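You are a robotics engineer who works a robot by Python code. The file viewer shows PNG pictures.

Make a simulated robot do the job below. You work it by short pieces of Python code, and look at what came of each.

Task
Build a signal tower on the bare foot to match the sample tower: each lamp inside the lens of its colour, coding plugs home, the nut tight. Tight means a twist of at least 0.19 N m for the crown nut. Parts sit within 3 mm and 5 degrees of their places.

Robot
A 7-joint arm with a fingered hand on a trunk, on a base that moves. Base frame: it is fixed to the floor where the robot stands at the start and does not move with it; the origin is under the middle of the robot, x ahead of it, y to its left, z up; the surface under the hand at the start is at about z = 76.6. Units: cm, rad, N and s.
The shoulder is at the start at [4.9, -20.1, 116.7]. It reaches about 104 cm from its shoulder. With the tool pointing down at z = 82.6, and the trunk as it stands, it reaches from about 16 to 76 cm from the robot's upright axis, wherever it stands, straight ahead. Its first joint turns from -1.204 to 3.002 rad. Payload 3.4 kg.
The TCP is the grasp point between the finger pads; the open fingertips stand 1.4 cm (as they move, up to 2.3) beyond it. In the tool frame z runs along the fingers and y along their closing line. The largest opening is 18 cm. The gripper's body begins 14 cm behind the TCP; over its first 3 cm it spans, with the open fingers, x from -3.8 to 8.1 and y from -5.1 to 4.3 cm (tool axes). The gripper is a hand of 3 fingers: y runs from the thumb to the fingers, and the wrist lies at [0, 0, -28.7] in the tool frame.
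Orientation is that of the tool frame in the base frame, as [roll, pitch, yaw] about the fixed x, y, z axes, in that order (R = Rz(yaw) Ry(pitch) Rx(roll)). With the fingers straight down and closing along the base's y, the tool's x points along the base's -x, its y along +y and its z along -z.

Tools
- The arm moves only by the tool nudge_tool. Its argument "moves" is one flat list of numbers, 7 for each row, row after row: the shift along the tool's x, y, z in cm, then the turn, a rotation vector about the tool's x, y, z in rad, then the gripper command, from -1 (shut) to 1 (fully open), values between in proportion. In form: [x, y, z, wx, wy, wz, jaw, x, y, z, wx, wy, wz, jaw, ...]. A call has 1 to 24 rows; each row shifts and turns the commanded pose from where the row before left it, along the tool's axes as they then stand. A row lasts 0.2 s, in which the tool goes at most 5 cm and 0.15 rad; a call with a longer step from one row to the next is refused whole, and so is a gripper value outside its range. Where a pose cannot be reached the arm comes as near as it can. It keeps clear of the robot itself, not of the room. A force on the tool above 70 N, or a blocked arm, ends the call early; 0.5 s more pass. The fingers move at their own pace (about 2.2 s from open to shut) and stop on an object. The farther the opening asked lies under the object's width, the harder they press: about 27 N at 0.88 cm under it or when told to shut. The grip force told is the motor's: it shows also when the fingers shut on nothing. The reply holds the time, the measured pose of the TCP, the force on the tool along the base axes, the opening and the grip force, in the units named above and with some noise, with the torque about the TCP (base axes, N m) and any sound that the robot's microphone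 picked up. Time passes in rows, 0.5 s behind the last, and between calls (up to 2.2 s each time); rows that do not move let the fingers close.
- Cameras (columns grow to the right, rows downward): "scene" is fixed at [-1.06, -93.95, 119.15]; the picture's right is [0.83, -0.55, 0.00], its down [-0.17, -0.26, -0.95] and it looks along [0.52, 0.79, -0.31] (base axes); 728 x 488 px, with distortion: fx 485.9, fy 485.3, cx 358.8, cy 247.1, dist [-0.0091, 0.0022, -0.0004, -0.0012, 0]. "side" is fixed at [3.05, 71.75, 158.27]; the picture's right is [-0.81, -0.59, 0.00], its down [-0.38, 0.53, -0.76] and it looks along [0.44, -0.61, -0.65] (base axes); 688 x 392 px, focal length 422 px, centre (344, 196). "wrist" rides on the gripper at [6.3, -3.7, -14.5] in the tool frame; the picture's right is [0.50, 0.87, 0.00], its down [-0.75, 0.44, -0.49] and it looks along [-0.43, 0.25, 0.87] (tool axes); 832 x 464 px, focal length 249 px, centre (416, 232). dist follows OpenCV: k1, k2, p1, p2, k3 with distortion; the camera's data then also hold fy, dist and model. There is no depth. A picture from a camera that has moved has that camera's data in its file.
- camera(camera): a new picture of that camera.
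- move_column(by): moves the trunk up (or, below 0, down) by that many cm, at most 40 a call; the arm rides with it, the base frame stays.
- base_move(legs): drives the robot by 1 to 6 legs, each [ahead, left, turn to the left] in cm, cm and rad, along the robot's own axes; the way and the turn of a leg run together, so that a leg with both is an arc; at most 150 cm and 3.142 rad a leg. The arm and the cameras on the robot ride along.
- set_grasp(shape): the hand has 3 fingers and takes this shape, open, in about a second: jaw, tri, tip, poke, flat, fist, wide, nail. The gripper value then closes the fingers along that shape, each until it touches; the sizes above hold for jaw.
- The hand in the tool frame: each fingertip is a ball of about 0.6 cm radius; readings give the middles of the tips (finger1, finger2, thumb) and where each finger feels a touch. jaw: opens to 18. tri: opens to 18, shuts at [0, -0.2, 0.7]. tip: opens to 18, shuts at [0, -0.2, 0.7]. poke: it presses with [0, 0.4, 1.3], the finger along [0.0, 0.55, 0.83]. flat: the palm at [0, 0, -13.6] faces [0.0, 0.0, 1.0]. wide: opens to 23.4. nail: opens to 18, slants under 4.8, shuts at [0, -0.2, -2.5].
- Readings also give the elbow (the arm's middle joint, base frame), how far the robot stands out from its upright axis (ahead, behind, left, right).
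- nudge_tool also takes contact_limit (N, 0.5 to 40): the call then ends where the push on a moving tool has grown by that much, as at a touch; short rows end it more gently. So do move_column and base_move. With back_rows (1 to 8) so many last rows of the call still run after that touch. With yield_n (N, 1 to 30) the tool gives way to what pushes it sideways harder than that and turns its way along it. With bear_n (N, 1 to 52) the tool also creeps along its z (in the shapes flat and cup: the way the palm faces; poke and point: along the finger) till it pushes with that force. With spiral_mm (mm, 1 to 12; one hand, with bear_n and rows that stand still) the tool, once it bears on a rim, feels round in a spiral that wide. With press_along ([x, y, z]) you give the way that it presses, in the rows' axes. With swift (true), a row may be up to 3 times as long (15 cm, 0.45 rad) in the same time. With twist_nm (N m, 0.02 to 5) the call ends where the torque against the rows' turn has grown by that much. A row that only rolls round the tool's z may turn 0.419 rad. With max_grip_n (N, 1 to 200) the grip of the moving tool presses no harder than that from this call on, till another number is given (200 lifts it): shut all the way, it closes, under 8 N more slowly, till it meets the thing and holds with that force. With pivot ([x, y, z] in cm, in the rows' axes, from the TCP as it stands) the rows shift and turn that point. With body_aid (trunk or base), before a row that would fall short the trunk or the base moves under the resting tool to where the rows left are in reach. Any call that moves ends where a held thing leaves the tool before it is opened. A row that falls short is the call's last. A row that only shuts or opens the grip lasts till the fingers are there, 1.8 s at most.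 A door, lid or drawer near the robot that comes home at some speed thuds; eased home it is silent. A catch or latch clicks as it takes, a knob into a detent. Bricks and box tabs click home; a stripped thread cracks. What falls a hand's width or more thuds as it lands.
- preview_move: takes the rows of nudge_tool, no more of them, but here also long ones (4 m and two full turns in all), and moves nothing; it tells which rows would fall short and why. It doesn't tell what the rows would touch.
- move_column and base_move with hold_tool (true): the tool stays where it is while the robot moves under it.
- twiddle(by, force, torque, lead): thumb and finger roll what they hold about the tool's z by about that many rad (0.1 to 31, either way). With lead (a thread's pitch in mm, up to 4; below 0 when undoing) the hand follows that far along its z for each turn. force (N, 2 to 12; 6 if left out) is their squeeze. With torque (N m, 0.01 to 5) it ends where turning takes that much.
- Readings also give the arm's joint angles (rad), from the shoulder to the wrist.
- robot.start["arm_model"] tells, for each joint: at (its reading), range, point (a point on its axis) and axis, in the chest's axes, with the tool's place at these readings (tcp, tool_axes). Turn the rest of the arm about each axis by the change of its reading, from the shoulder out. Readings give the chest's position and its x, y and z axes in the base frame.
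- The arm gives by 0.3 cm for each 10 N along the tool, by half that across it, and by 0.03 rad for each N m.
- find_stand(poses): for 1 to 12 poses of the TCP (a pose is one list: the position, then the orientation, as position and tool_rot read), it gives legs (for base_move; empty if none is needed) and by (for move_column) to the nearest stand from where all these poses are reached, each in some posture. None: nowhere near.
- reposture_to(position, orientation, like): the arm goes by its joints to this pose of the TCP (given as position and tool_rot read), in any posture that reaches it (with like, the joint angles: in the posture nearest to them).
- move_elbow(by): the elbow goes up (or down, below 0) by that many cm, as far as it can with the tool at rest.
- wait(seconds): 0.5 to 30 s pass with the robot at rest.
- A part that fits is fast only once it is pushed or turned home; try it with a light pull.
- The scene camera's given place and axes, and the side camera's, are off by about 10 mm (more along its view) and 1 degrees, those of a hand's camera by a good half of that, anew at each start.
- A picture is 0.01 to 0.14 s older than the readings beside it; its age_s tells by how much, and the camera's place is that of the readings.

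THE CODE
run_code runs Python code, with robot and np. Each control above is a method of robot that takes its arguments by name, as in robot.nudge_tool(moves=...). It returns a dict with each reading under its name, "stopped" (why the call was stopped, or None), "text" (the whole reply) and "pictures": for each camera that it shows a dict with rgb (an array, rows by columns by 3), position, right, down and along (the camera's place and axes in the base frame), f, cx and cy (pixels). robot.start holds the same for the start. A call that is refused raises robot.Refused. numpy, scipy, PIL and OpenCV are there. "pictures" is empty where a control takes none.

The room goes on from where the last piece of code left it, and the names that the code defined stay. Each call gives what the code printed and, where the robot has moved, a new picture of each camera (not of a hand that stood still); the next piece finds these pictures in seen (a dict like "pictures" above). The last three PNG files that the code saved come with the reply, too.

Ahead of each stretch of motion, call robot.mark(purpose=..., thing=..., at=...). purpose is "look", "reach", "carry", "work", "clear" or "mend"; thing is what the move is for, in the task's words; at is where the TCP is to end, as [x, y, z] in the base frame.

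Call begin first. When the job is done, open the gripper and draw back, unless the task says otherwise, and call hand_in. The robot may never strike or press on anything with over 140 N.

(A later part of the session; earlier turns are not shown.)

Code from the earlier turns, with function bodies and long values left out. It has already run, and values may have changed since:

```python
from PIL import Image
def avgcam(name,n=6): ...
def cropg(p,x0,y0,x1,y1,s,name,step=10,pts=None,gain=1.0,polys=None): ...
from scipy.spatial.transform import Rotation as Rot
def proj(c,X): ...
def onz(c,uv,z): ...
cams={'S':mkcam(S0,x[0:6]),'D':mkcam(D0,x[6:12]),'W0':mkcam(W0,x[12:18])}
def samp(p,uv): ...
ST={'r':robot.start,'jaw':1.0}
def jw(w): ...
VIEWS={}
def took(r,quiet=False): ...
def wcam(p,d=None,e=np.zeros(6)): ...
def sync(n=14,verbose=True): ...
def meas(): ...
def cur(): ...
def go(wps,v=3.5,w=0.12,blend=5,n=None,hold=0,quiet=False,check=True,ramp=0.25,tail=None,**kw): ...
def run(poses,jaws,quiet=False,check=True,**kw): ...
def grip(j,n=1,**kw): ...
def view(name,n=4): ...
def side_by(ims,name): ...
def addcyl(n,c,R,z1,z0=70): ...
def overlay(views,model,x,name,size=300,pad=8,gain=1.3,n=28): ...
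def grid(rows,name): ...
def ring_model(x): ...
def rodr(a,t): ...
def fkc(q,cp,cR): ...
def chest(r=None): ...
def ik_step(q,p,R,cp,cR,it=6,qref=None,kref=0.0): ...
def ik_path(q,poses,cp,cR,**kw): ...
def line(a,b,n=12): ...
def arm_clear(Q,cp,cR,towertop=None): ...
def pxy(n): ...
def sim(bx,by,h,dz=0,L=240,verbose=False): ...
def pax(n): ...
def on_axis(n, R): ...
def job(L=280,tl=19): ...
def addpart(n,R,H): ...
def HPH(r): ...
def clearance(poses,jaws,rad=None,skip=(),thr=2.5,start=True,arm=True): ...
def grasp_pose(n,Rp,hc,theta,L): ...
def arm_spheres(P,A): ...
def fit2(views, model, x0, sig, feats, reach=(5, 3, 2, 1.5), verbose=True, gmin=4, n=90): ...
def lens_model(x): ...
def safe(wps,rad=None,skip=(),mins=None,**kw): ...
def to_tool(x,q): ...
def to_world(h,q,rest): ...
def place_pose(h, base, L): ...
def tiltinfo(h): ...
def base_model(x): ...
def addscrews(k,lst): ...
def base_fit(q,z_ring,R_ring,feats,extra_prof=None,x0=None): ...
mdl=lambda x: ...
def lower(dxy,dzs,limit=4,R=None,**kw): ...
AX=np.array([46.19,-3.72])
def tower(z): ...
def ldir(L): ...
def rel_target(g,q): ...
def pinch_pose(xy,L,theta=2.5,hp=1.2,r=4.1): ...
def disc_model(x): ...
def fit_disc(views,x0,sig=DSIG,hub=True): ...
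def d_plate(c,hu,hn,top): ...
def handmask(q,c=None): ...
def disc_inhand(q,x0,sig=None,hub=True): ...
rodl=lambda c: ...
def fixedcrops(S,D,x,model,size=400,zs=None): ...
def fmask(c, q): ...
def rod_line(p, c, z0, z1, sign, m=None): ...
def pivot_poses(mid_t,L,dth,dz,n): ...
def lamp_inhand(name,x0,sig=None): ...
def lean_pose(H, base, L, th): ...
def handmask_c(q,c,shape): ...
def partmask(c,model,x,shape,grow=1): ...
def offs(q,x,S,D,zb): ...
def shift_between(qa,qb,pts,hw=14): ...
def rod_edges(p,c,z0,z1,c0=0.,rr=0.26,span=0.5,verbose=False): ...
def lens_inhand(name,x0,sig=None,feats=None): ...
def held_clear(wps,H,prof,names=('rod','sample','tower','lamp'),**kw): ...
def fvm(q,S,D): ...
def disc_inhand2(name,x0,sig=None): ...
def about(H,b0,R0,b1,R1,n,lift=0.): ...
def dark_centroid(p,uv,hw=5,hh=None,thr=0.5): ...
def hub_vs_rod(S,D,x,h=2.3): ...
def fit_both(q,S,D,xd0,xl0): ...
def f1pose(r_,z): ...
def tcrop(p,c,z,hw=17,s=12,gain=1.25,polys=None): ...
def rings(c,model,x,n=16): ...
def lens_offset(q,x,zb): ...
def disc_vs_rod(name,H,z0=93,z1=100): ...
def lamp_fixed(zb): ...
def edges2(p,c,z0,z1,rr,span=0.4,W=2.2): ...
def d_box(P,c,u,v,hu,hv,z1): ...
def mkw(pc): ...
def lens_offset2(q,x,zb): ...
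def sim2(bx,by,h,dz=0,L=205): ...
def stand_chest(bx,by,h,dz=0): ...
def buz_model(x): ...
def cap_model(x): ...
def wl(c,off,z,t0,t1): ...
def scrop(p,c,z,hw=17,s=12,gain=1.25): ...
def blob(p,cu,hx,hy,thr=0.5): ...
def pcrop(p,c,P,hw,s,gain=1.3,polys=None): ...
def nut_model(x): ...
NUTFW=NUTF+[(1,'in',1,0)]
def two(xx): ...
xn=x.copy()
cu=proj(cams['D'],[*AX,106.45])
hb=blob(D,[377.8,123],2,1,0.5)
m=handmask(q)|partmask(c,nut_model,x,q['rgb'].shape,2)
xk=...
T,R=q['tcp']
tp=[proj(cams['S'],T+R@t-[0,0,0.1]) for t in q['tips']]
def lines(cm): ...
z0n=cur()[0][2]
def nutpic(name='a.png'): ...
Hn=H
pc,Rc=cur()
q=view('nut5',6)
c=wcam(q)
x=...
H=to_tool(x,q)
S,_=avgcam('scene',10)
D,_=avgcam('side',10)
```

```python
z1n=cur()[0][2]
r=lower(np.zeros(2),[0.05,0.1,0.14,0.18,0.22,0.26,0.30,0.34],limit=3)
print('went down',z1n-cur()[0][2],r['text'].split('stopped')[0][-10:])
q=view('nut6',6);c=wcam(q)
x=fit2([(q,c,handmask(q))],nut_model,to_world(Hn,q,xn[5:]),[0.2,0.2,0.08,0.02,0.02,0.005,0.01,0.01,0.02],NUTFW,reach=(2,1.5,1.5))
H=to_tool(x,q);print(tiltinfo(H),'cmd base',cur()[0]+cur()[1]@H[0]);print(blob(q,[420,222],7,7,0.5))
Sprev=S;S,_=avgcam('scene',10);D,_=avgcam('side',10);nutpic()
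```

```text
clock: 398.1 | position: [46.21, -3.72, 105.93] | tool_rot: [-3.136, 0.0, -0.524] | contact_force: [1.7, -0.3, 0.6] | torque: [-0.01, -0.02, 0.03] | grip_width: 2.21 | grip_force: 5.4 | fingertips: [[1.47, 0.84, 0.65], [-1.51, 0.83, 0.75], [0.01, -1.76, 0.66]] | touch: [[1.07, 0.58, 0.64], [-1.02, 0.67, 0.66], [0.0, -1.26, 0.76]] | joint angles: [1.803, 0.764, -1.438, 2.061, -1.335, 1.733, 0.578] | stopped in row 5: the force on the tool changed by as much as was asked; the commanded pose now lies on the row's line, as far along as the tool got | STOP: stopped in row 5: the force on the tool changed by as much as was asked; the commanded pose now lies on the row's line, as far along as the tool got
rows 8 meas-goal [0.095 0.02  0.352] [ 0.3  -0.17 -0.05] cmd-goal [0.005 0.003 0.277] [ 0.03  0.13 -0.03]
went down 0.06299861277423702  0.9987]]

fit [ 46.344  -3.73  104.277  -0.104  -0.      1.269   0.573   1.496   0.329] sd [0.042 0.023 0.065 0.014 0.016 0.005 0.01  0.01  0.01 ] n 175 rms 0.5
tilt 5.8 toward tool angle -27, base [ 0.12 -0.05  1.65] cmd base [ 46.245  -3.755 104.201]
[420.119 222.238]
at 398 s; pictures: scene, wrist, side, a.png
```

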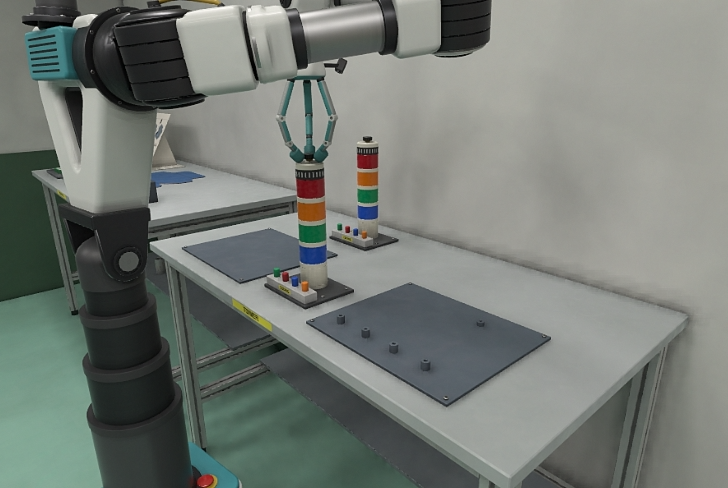

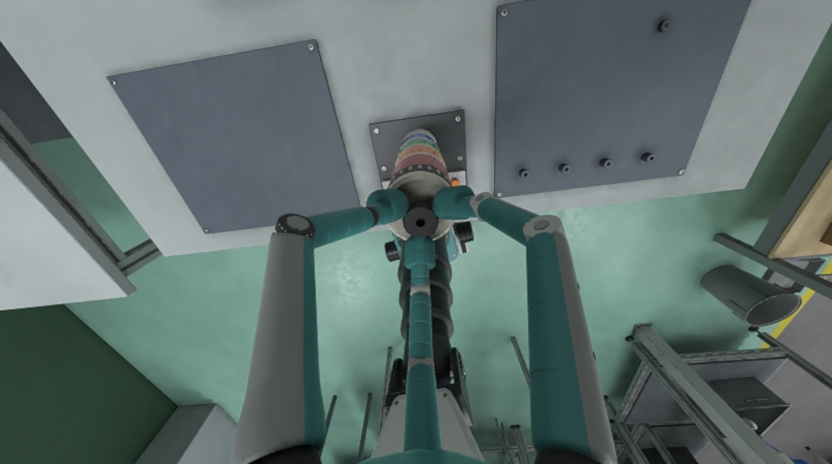

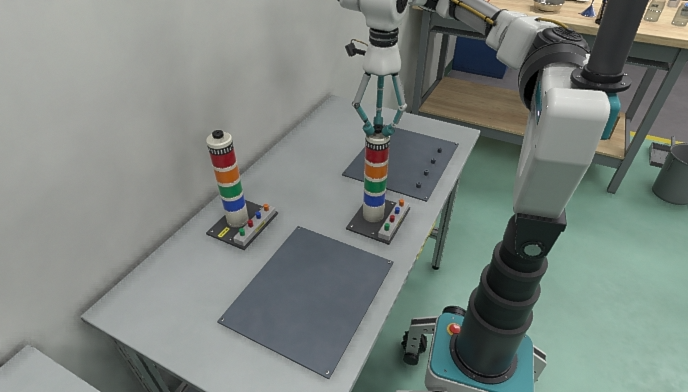

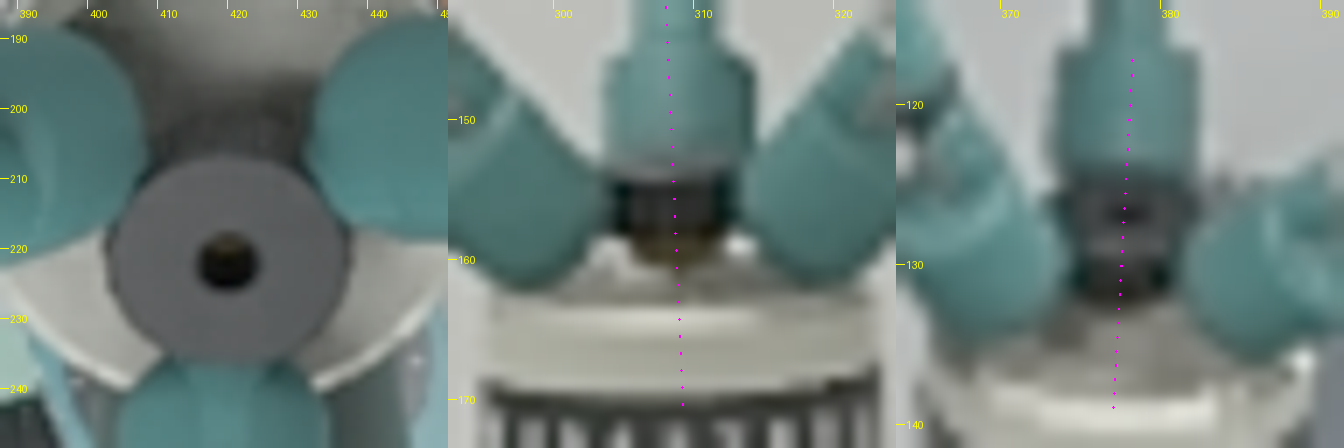

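```python
r=robot.twiddle(by=12.6,force=6,torque=0.12,lead=0.7)
print(r['text']);took(r,True);sync()
q=view('nut7',6);c=wcam(q)
x=fit2([(q,c,handmask(q))],nut_model,np.r_[AX,104.1,0,0,xn[5:]],[0.2,0.2,0.15,0.004,0.004,0.005,0.01,0.01,0.02],NUTFW,reach=(3,2,1.5,1.5))
H=to_tool(x,q);print(tiltinfo(H));print(blob(q,[420,221],7,7,0.5))
Sprev=S;S,_=avgcam('scene',10);D,_=avgcam('side',10);nutpic()
```

```text
clock: 447.0
position: [46.01, -3.78, 105.61]
tool_rot: [3.135, 0.001, -0.565]
contact_force: [-0.3, 0.1, -0.4]
mean force: [-0.04, 0.08, -0.02]
torque: [-0.01, 0.0, -0.01]
grip_width: 3.2
grip_force: 0.2
shape: tip
fingertips: [[1.83, 1.1, 0.7], [-2.0, 1.12, 0.79], [0.03, -2.19, 0.73]]
joint angles: [1.529, 0.691, -1.119, 2.053, -1.443, 1.96, 0.665]
elbow: [52.38, -35.31, 121.01]
trunk travel left (down, up): [-33.1, 21.1]
robot x, y, heading: [6.55, -5.4, 0.299]
stands out: [49.6, 28.1, 27.0, 50.8]
chest position: [8.3, -5.15, 122.61]
chest axes: [[0.9541, 0.2949, -0.0511], [-0.2951, 0.9554, 0.0038], [0.0499, 0.0115, 0.9987]]
fingers rolled: 12.601
strokes: 6
sync: cmd-meas [0.094 0.015 0.009] [ 0.029 -0.111  0.107] rms 0.87 tips [[1.88, 1.11, 0.69], [-2.0, 1.1, 0.78], [0.0, -2.21, 0.68]]
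fit [ 45.982  -3.809 103.894  -0.004  -0.      1.263   0.571   1.496   0.318] sd [0.04  0.008 0.082 0.004 0.004 0.005 0.01  0.01  0.01 ] n 218 rms 0.57
tilt 0.6 toward tool angle -64, base [-0.01  0.03  1.72]
[420.627 222.298]
at 447 s; pictures: scene, wrist, side, a.png
```

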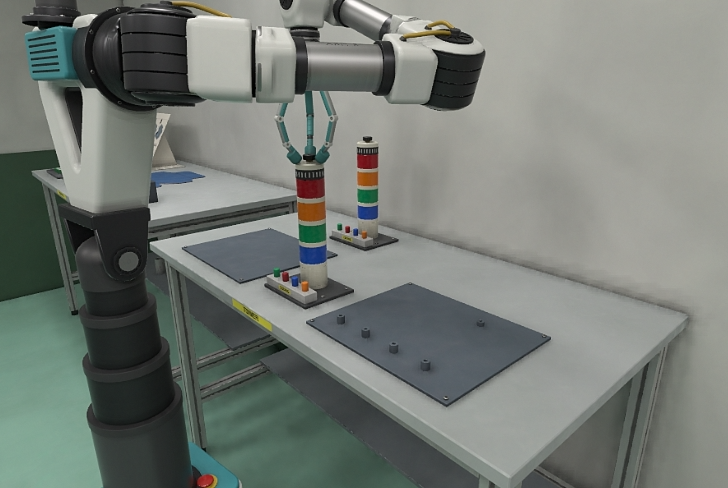

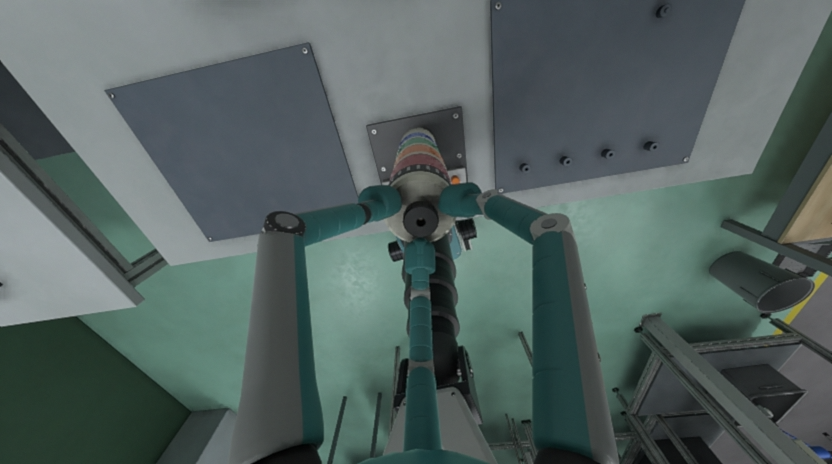

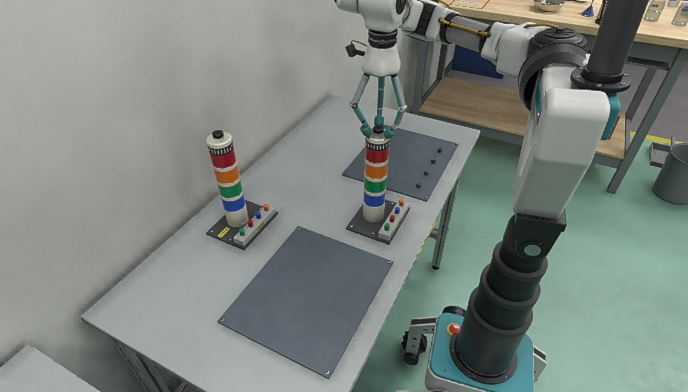

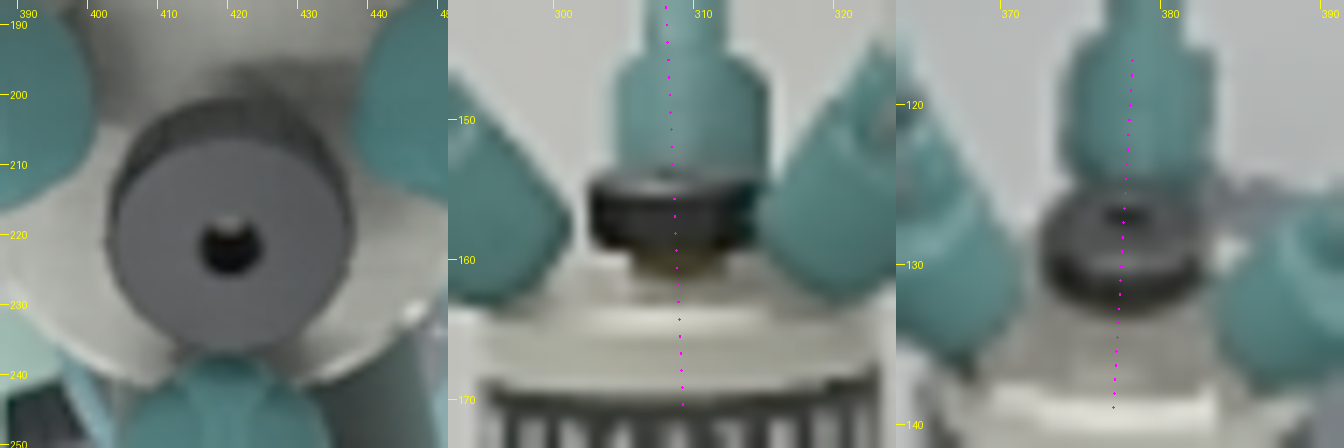

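```python
Sn7=S
r=robot.twiddle(by=20,force=8,torque=0.24,lead=0.4)
print(r['text']);took(r,True);sync()
q=view('nut8',6);c=wcam(q)
x=fit2([(q,c,handmask(q))],nut_model,np.r_[meas()[0][:2],103.8,0,0,xn[5:]],[0.2,0.2,0.15,0.004,0.004,0.005,0.01,0.01,0.02],NUTFW,reach=(3,2,1.5,1.5))
H=to_tool(x,q);print(tiltinfo(H))
S,_=avgcam('scene',10);D,_=avgcam('side',10);nutpic()
```

```text
clock: 516.0
position: [46.06, -3.64, 105.28]
tool_rot: [3.135, -0.003, -2.303]
contact_force: [-0.6, -0.2, 1.2]
mean force: [-0.72, 0.16, 0.43]
torque: [-0.03, -0.01, -0.01]
grip_width: 3.44
grip_force: 0.1
shape: tip
fingertips: [[2.0, 1.12, 0.66], [-1.85, 1.21, 0.75], [0.02, -2.23, 0.71]]
touch: [[2.22, 0.96, 1.46], -, [-0.14, -2.54, 1.37]]
joint angles: [1.525, 0.7, -1.124, 2.058, -1.447, 1.943, 2.398]
elbow: [52.51, -35.94, 120.88]
trunk travel left (down, up): [-33.1, 21.1]
robot x, y, heading: [6.55, -5.41, 0.299]
stands out: [49.6, 28.1, 27.0, 51.1]
chest position: [8.29, -5.14, 122.61]
chest axes: [[0.9542, 0.2949, -0.0509], [-0.2951, 0.9554, 0.0036], [0.0497, 0.0116, 0.9987]]
fingers rolled: 14.329
strokes: 8
stopped: the twist at the wrist rose to the torque asked for
sync: cmd-meas [ 0.053 -0.016 -0.009] [ 0.005 -0.012 -0.211] rms 0.93 tips [[2.02, 1.1, 0.69], [-1.89, 1.19, 0.7], [0.01, -2.31, 0.68]]
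fit [ 46.094  -3.742 103.724   0.      0.002   1.267   0.574   1.494   0.315] sd [0.01  0.037 0.077 0.004 0.004 0.005 0.01  0.01  0.012] n 218 rms 0.54
tilt 0.5 toward tool angle -102, base [ 0.05 -0.1   1.56]
at 516 s; pictures: scene, wrist, side, a.png
```

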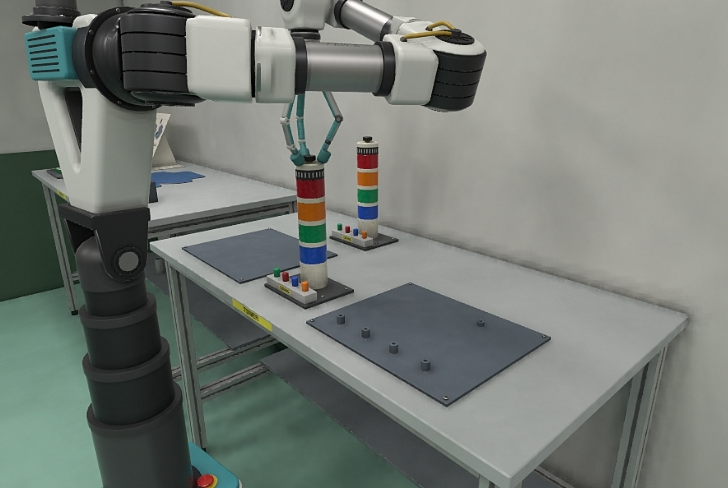

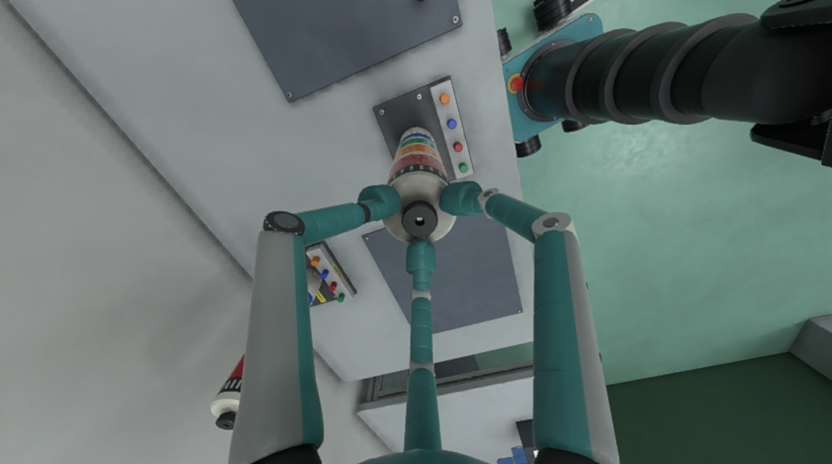

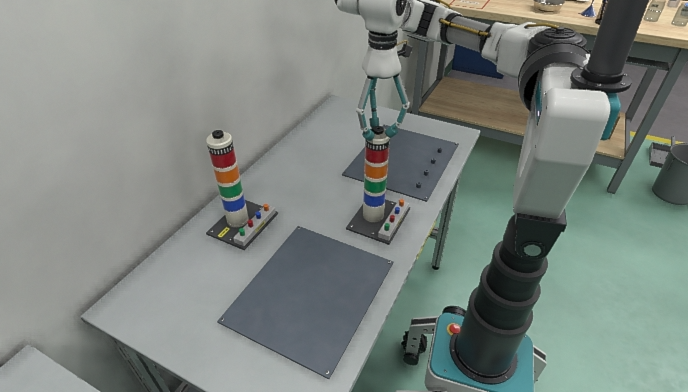

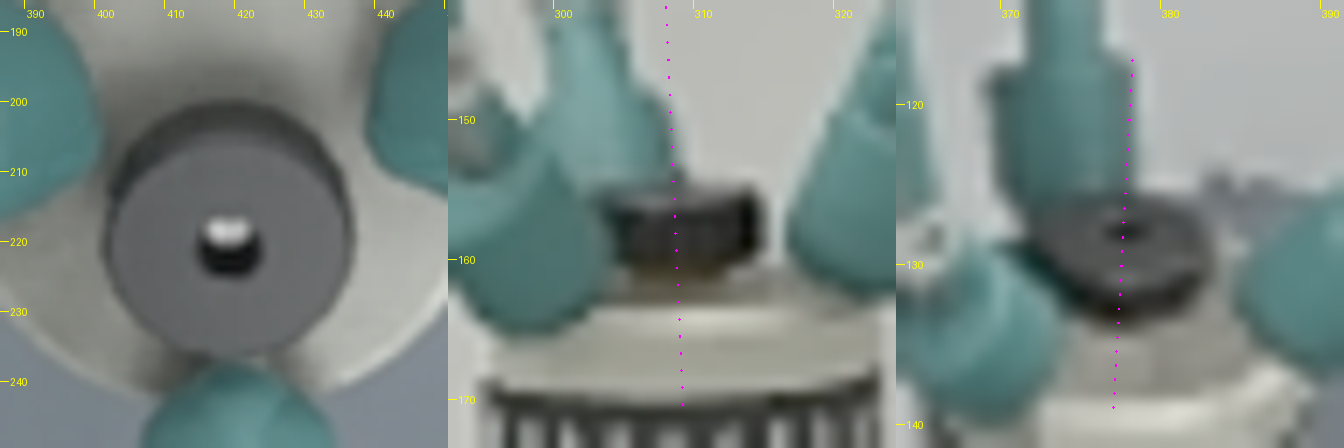

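```python
ST['jaw']=jw(3.44)
pc,Rc=cur();cen=pc+Rc@np.array([0.04,-0.07,0])
R1=Rc@Rot.from_rotvec([0,0,-0.8]).as_matrix()
p1=np.r_[cen[:2],pc[2]+0.36]
poses=[(np.r_[pc[:2],pc[2]+0.2],Rc),(p1,Rc@Rot.from_rotvec([0,0,-0.05]).as_matrix())]+[(p1,Rc@Rot.from_rotvec([0,0,-a]).as_matrix()) for a in(0.18,0.32,0.46,0.6,0.72,0.8)]+[(p1,R1)]
robot.mark(purpose='work',thing='crown nut',at=[float(v) for v in p1])
r=run(poses,[jw(3.5)]*len(poses))
q=view('nut9',6);c=wcam(q)
x=fit2([(q,c,handmask(q))],nut_model,np.r_[meas()[0][:2],103.75,0,0,xn[5:]],[0.2,0.2,0.1,0.004,0.004,0.005,0.01,0.01,0.02],NUTFW,reach=(3,2,1.5,1.5))
H=to_tool(x,q);print(tiltinfo(H))
S,_=avgcam('scene',10);D,_=avgcam('side',10);nutpic()
```

```text
clock: 518.4 | position: [46.21, -3.82, 105.63] | tool_rot: [3.128, 0.005, -1.505] | contact_force: [0.4, -0.4, -0.6] | torque: [-0.02, 0.03, -0.01] | grip_width: 3.59 | grip_force: 0.0 | fingertips: [[2.0, 1.12, 0.66], [-1.97, 1.23, 0.77], [-0.02, -2.41, 0.66]] | joint angles: [1.81, 0.761, -1.41, 2.053, -1.312, 1.759, 1.562] | STOP: None
rows 9 meas-goal [ 0.072 -0.088 -0.001] [0.1  0.41 0.1 ] cmd-goal [ 0.002 -0.022  0.011] [ 0.05  0.01 -0.  ]
fit [ 46.196  -3.784 103.727  -0.002   0.003   1.266   0.57    1.497   0.316] sd [0.022 0.029 0.069 0.004 0.004 0.004 0.01  0.01  0.012] n 219 rms 0.56
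tilt 1.0 toward tool angle -63, base [-0.03 -0.01  1.9 ]
at 518 s; pictures: scene, wrist, side, a.png
```

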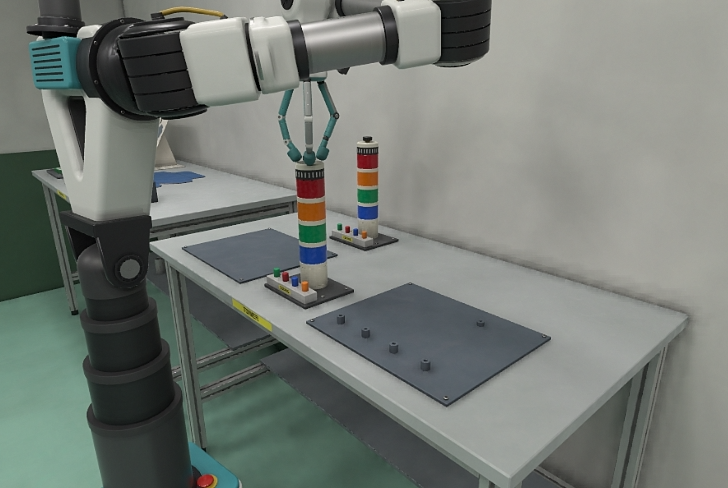

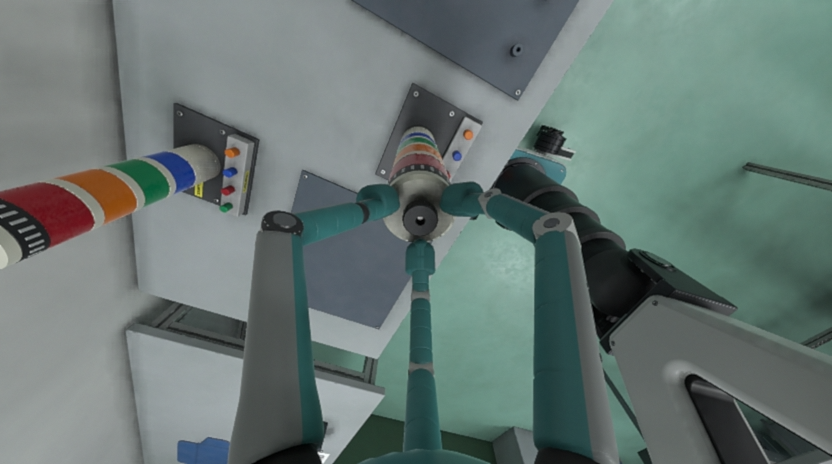

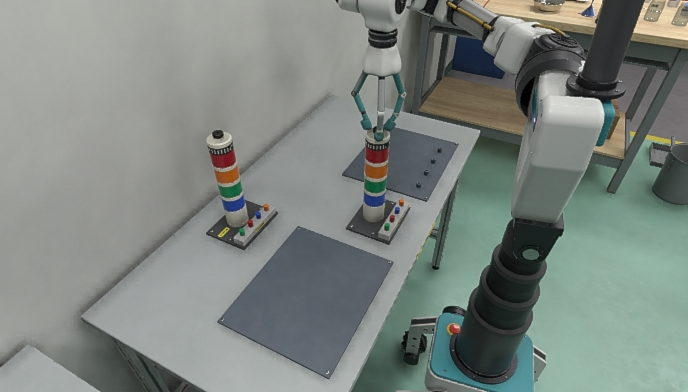

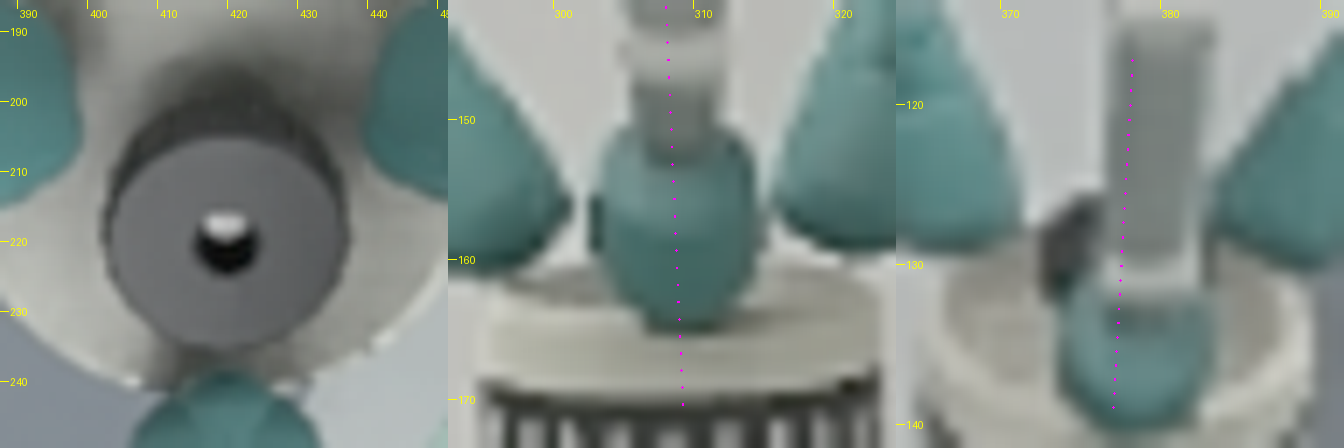

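```python
r=grip(-1,n=3,max_grip_n=14)
q=view('nut10',6);c=wcam(q);T0=np.array(r['torque']);print(r['touch'])
```

```text
clock: 519.7 | position: [46.19, -3.88, 105.5] | tool_rot: [3.131, 0.004, -1.509] | contact_force: [0.3, -0.9, -0.4] | mean force: [0.01, -0.05, -0.06] | torque: [0.01, 0.01, 0.01] | grip_width: 2.39 | grip_force: 14.2 | fingertips: [[1.46, 0.77, 0.68], [-1.41, 0.92, 0.67], [0.04, -1.6, 0.56]] | touch: [[1.02, 0.69, 0.73], [-1.07, 0.7, 0.71], [-0.04, -1.32, 0.58]] | joint angles: [1.808, 0.761, -1.41, 2.053, -1.312, 1.759, 1.564] | STOP: None
rows 3 meas-goal [ 0.05  -0.126 -0.142] [ 0.01  0.23 -0.13] cmd-goal [-0.003  0.014  0.008] [-0.02 -0.    0.09]
[[1.02, 0.69, 0.73], [-1.07, 0.7, 0.71], [-0.04, -1.32, 0.58]]
at 520 s; pictures: scene, wrist, side
```

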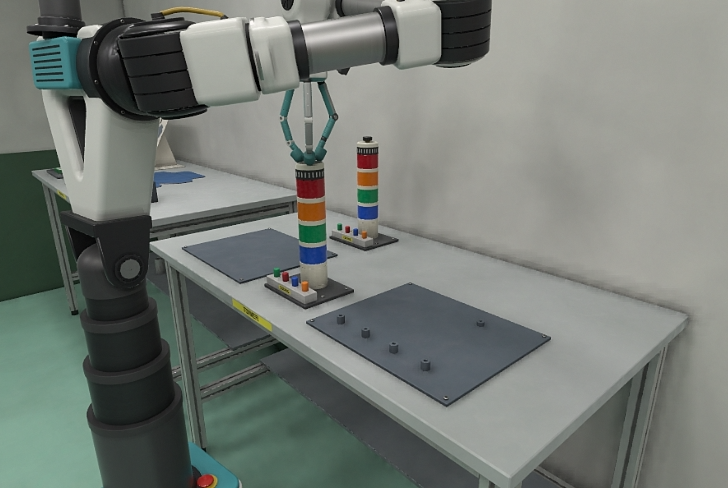

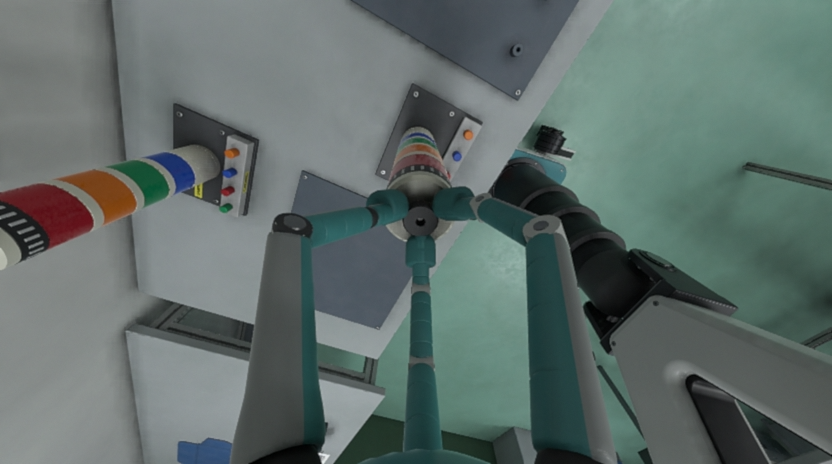

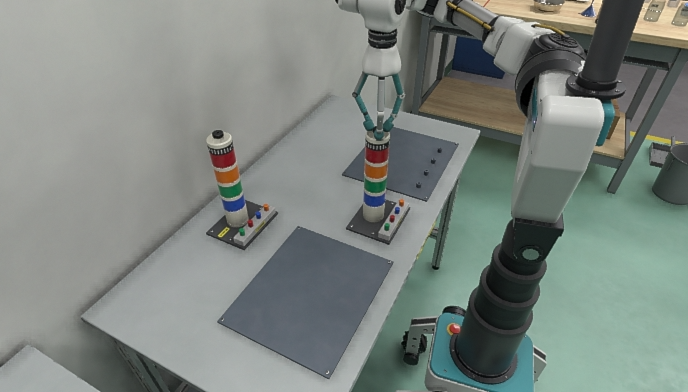

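```python
pc,Rc=cur();j0=ST['r']['joint angles'][6]
poses=[(pc,Rot.from_rotvec([0,0,-0.035*k]).as_matrix()@Rc) for k in range(1,25)]
r=run(poses,[-1]*24,twist_nm=0.24)
print(r['text']);print('turned',r['joint angles'][6]-j0)
q=view('nut11',6);c=wcam(q)
side_by([cropg(VIEWS[n],385,185,455,255,7,None,gain=1.8) for n in('nut10','nut11')],'a.png')
```

```text
clock: 523.5 | position: [46.16, -3.89, 105.52] | tool_rot: [3.13, 0.004, -1.827] | contact_force: [-0.1, -1.1, 0.0] | torque: [-0.03, 0.01, 0.28] | grip_width: 2.39 | grip_force: 13.9 | fingertips: [[1.46, 0.77, 0.68], [-1.41, 0.92, 0.67], [0.0, -1.69, 0.54]] | touch: [[1.16, 0.62, 0.75], [-1.06, 0.66, 0.76], [0.0, -1.34, 0.58]] | joint angles: [1.824, 0.764, -1.428, 2.056, -1.307, 1.745, 1.881] | stopped in row 11: the torque grew by the amount asked; the commanded pose is now the measured one | STOP: stopped in row 11: the torque grew by the amount asked; the commanded pose is now the measured one
rows 24 meas-goal [ 0.023 -0.15  -0.13 ] [ 0.19  0.23 29.69] cmd-goal [-0.    -0.013 -0.126] [ 0.03  0.03 29.13]
clock: 523.5
position: [46.16, -3.89, 105.52]
tool_rot: [3.13, 0.004, -1.827]
contact_force: [-0.1, -1.1, 0.0]
torque: [-0.03, 0.01, 0.28]
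grip_width: 2.39
grip_force: 13.9
shape: tip
fingertips: [[1.46, 0.77, 0.68], [-1.41, 0.92, 0.67], [0.0, -1.69, 0.54]]
touch: [[1.16, 0.62, 0.75], [-1.06, 0.66, 0.76], [0.0, -1.34, 0.58]]
joint angles: [1.824, 0.764, -1.428, 2.056, -1.307, 1.745, 1.881]
elbow: [51.08, -38.12, 127.38]
joints allow a turn about the tool's z of: [1.222, -4.887]
trunk travel left (down, up): [-31.8, 22.4]
robot x, y, heading: [6.55, -5.4, 0.299]
stands out: [49.5, 28.1, 27.0, 52.2]
chest position: [8.57, -5.26, 121.1]
chest axes: [[0.9536, 0.2948, -0.0604], [-0.2951, 0.9555, 0.0041], [0.0589, 0.0139, 0.9982]]
stopped in row 11: the torque grew by the amount asked; the commanded pose is now the measured one
turned 0.31699999999999995
at 524 s; pictures: scene, wrist, side, a.png
```

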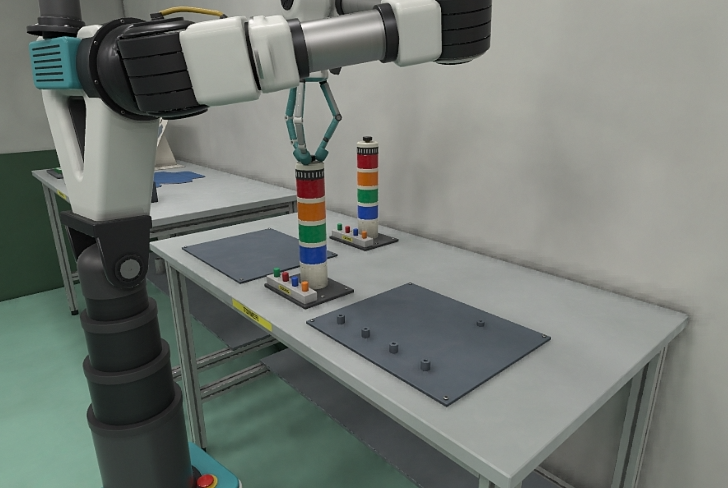

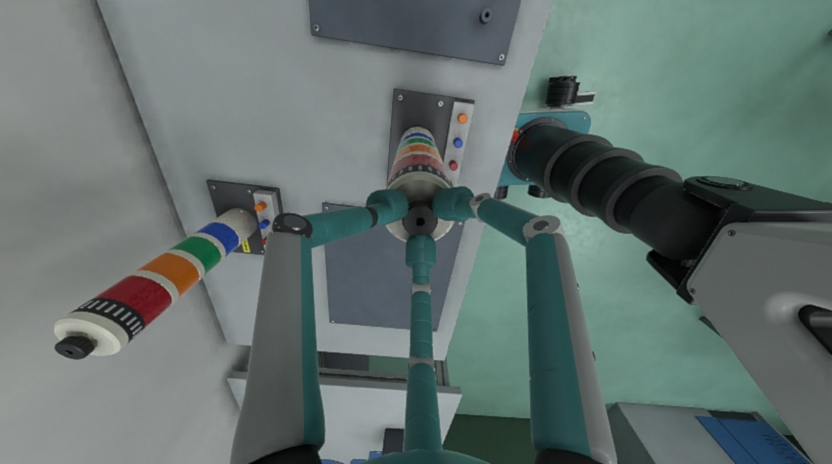

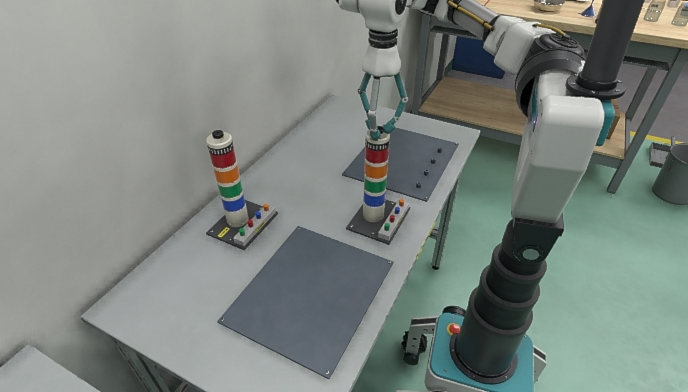

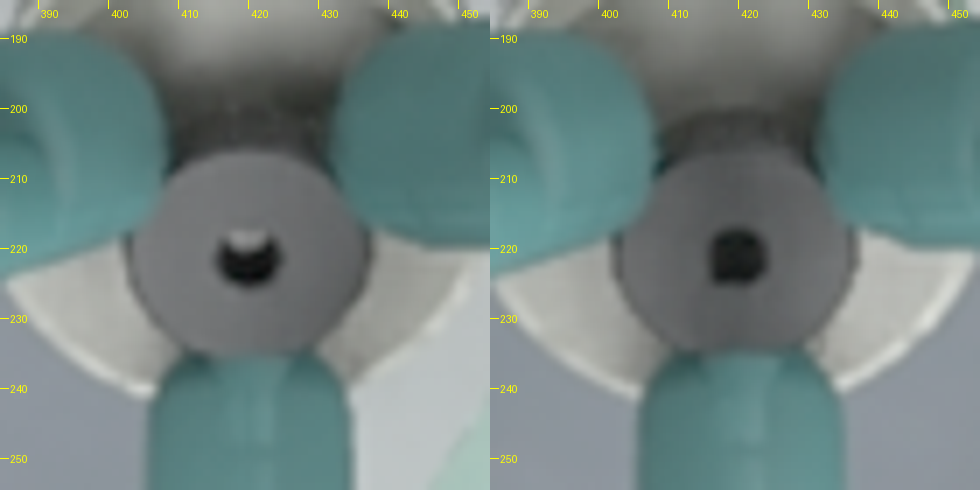

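```python
pc,Rc=cur();addcyl('nutT',AX,1.3,105.2)
end=np.array([50.,-26.,111.])
robot.mark(purpose='clear',thing='crown nut',at=[float(v) for v in end])
r=grip(jw(5.0))
wps=[(pc+[0,0,6.0],Rc,jw(6.0)),(end,Rc,jw(9.0))]
safe(wps,v=3.5,blend=3,mins={'tower':0.15,'rod':0.1})
r=go(wps,v=3.5,blend=3,hold=1)
S,_=avgcam('scene',10);D,_=avgcam('side',10);q=view('end',6)
a=cropg(S,255,125,405,315,5,None,step=0,gain=1.1);b=cropg(D,195,115,425,260,5,None,step=0,gain=1.1)
a.save('a.png');b.save('b.png')
```

```text
clock: 524.9 | position: [46.16, -3.85, 105.52] | tool_rot: [3.132, 0.003, -1.833] | contact_force: [0.3, -0.1, -0.5] | mean force: [0.16, -0.35, 0.04] | torque: [-0.02, -0.01, 0.03] | grip_width: 5.04 | grip_force: 0.0 | fingertips: [[2.76, 1.56, 0.7], [-2.68, 1.48, 0.77], [-0.03, -3.07, 0.7]] | joint angles: [1.824, 0.764, -1.428, 2.054, -1.307, 1.745, 1.887] | STOP: None
rows 1 meas-goal [ 0.023 -0.097 -0.004] [0.01 0.14 0.22] cmd-goal [-0.029  0.015  0.057] [-0.02 -0.09  0.04]
clear 11 {'rod': (2.26, 0, 2), 'tower': (0.48, 0, 2), 'nutT': (1.22, 0, 2), 'arm': {'rod': (26.2, 0), 'sample': (37.4, 0)}, 'ik': (0.0, 'J6', 0.02)}
clock: 527.6 | position: [50.14, -25.97, 110.88] | tool_rot: [3.13, 0.003, -1.833] | contact_force: [-0.8, -0.2, 0.2] | torque: [-0.04, 0.01, 0.02] | grip_width: 8.79 | grip_force: 0.0 | fingertips: [[4.39, 2.54, 0.63], [-4.34, 2.58, 0.73], [-0.03, -4.98, 0.65]] | joint angles: [1.922, 1.356, -1.393, 2.047, -1.276, 1.955, 1.319] | STOP: None
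rows 12 meas-goal [ 0.14  0.03 -0.12] [0.04 0.25 0.22] cmd-goal [ 0.069 -0.044 -0.054] [ 0.02  0.02 -0.04]
at 528 s; pictures: scene, wrist, side, a.png, b.png
```

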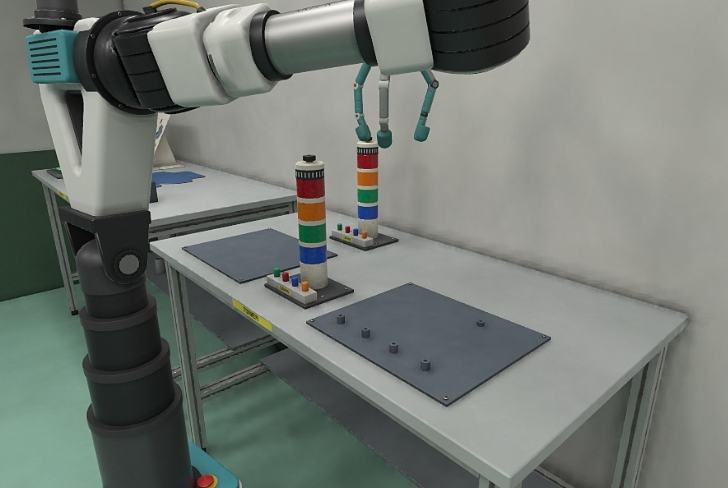

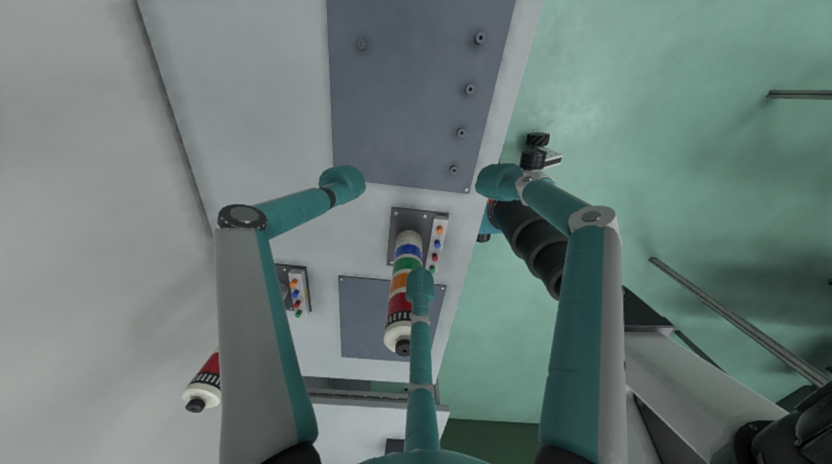

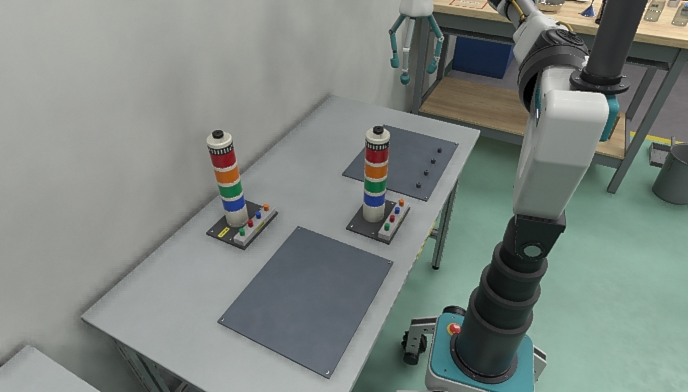

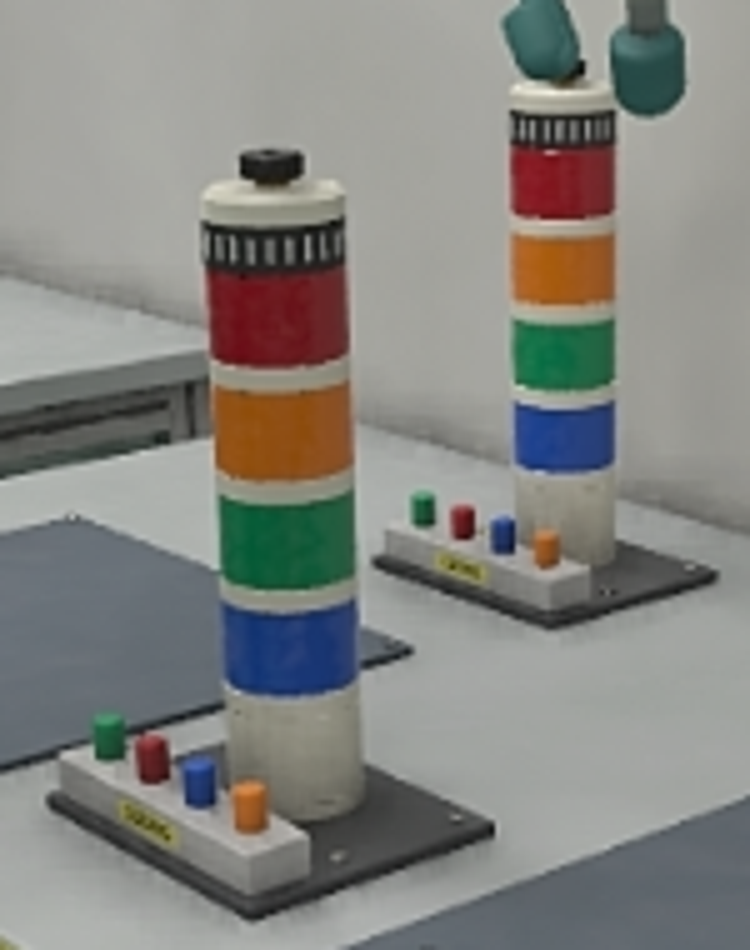

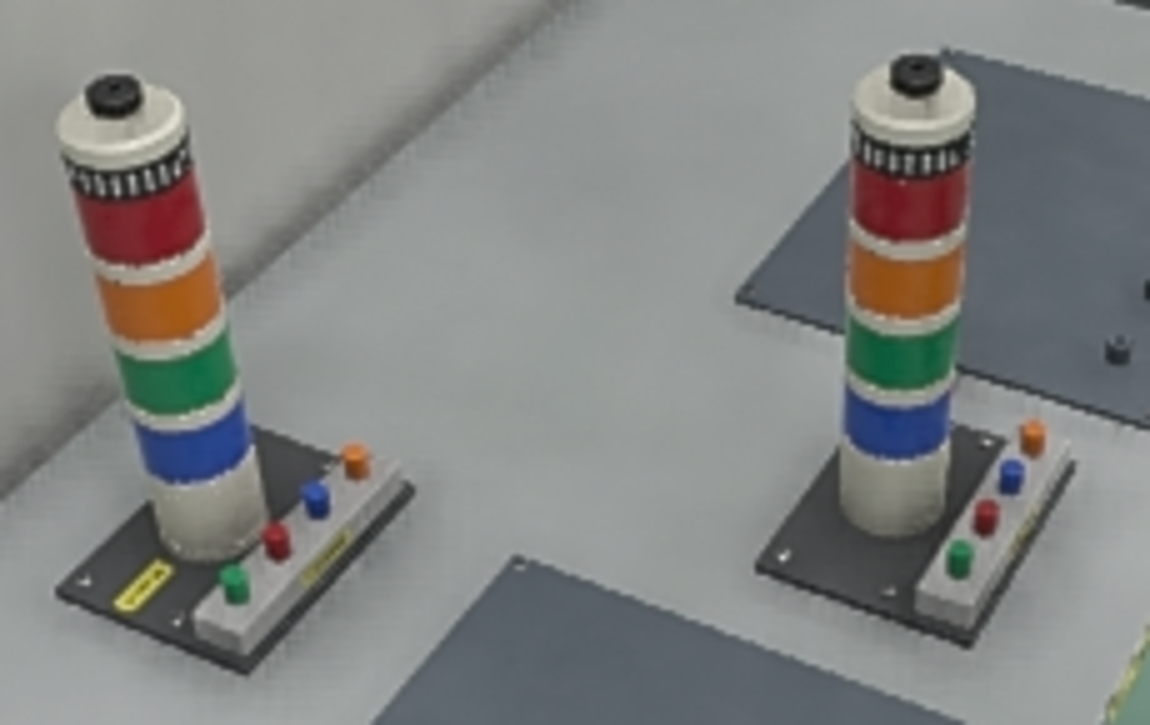

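```python
def strip(p,c,ax,R=2.94):
    d=c['C'][:2]-ax;d/=np.linalg.norm(d);a0=np.arctan2(d[1],d[0]);zs=np.arange(76,106.01,0.02);an=a0+np.linspace(-0.7,0.7,29)
    P=np.stack([np.tile(ax[0]+R*np.cos(an),(len(zs),1)),np.tile(ax[1]+R*np.sin(an),(len(zs),1)),np.repeat(zs[:,None],29,1)],-1)
    col=samp(p,proj(c,P));return zs,col
ims=[]
for p,cn in((S,'S'),(D,'D')):
    out=[]
    for ax in(np.array(AX),np.array([76.3,19.4])):
        zs,col=strip(p,cams[cn],ax);m=col.mean(1);g=np.linalg.norm(m[10:]-m[:-10],axis=1);zz=zs[5:-5];e=[]
        for z0 in(82.45,86.25,87.25,91.0,92.0,95.75,96.8,100.55,102.5):
            k=np.abs(zz-z0)<0.45;w=np.clip(g[k]-0.7*g[k].max(),0,None);e.append((w*zz[k]).sum()/w.sum())
        out.append(np.array(e));ims.append(Image.fromarray(col[::-1].clip(0,255).astype(np.uint8)).resize((150,900)))
    print(cn,'built ',out[0].round(2));print(cn,'sample',out[1].round(2));print('  diff',(out[0]-out[1]).round(2))
side_by(ims,'a.png')
print('nut top built',onz(cams['D'],blob(D,proj(cams['D'],[*AX,105.15]),2,1),105.15)[:2]-AX)
```

```text
S built  [ 82.56  86.3   87.3   91.03  92.04  95.83  96.83 100.67 102.58]
S sample [ 82.57  86.21  87.28  91.01  92.13  95.94  96.85 100.66 102.55]
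  diff [-0.02  0.09  0.02  0.02 -0.09 -0.11 -0.03  0.01  0.04]
D built  [ 82.49  86.2   87.38  91.01  92.14  95.81  96.93 100.97 102.55]
D sample [ 82.65  86.28  87.39  91.05  92.24  95.83  96.99 100.84 102.62]
  diff [-0.16 -0.07 -0.01 -0.04 -0.11 -0.01 -0.06  0.13 -0.07]
nut top built [-0.092 -0.045]
at 528 s; pictures: a.png
```

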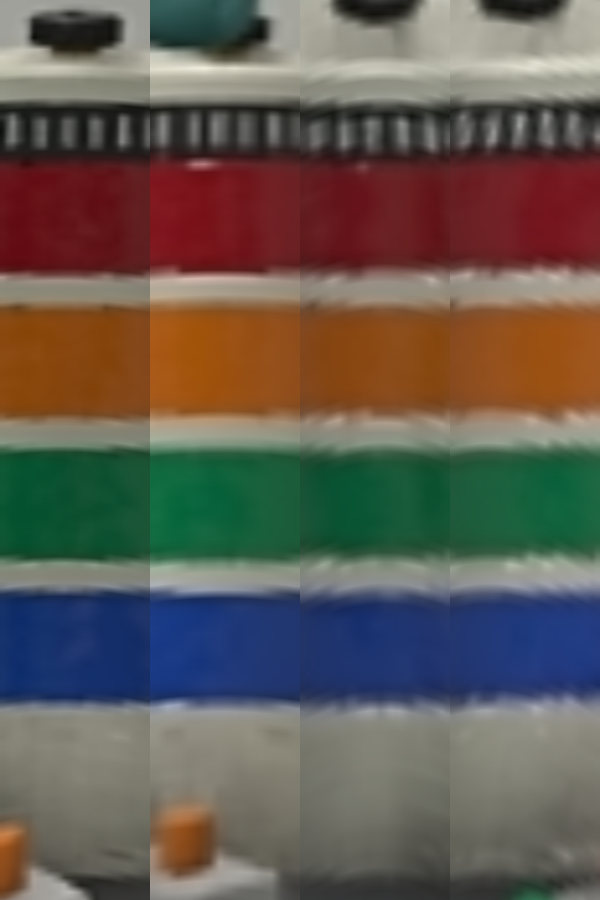

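Request:
hand_in()

```text
Handed in.
```

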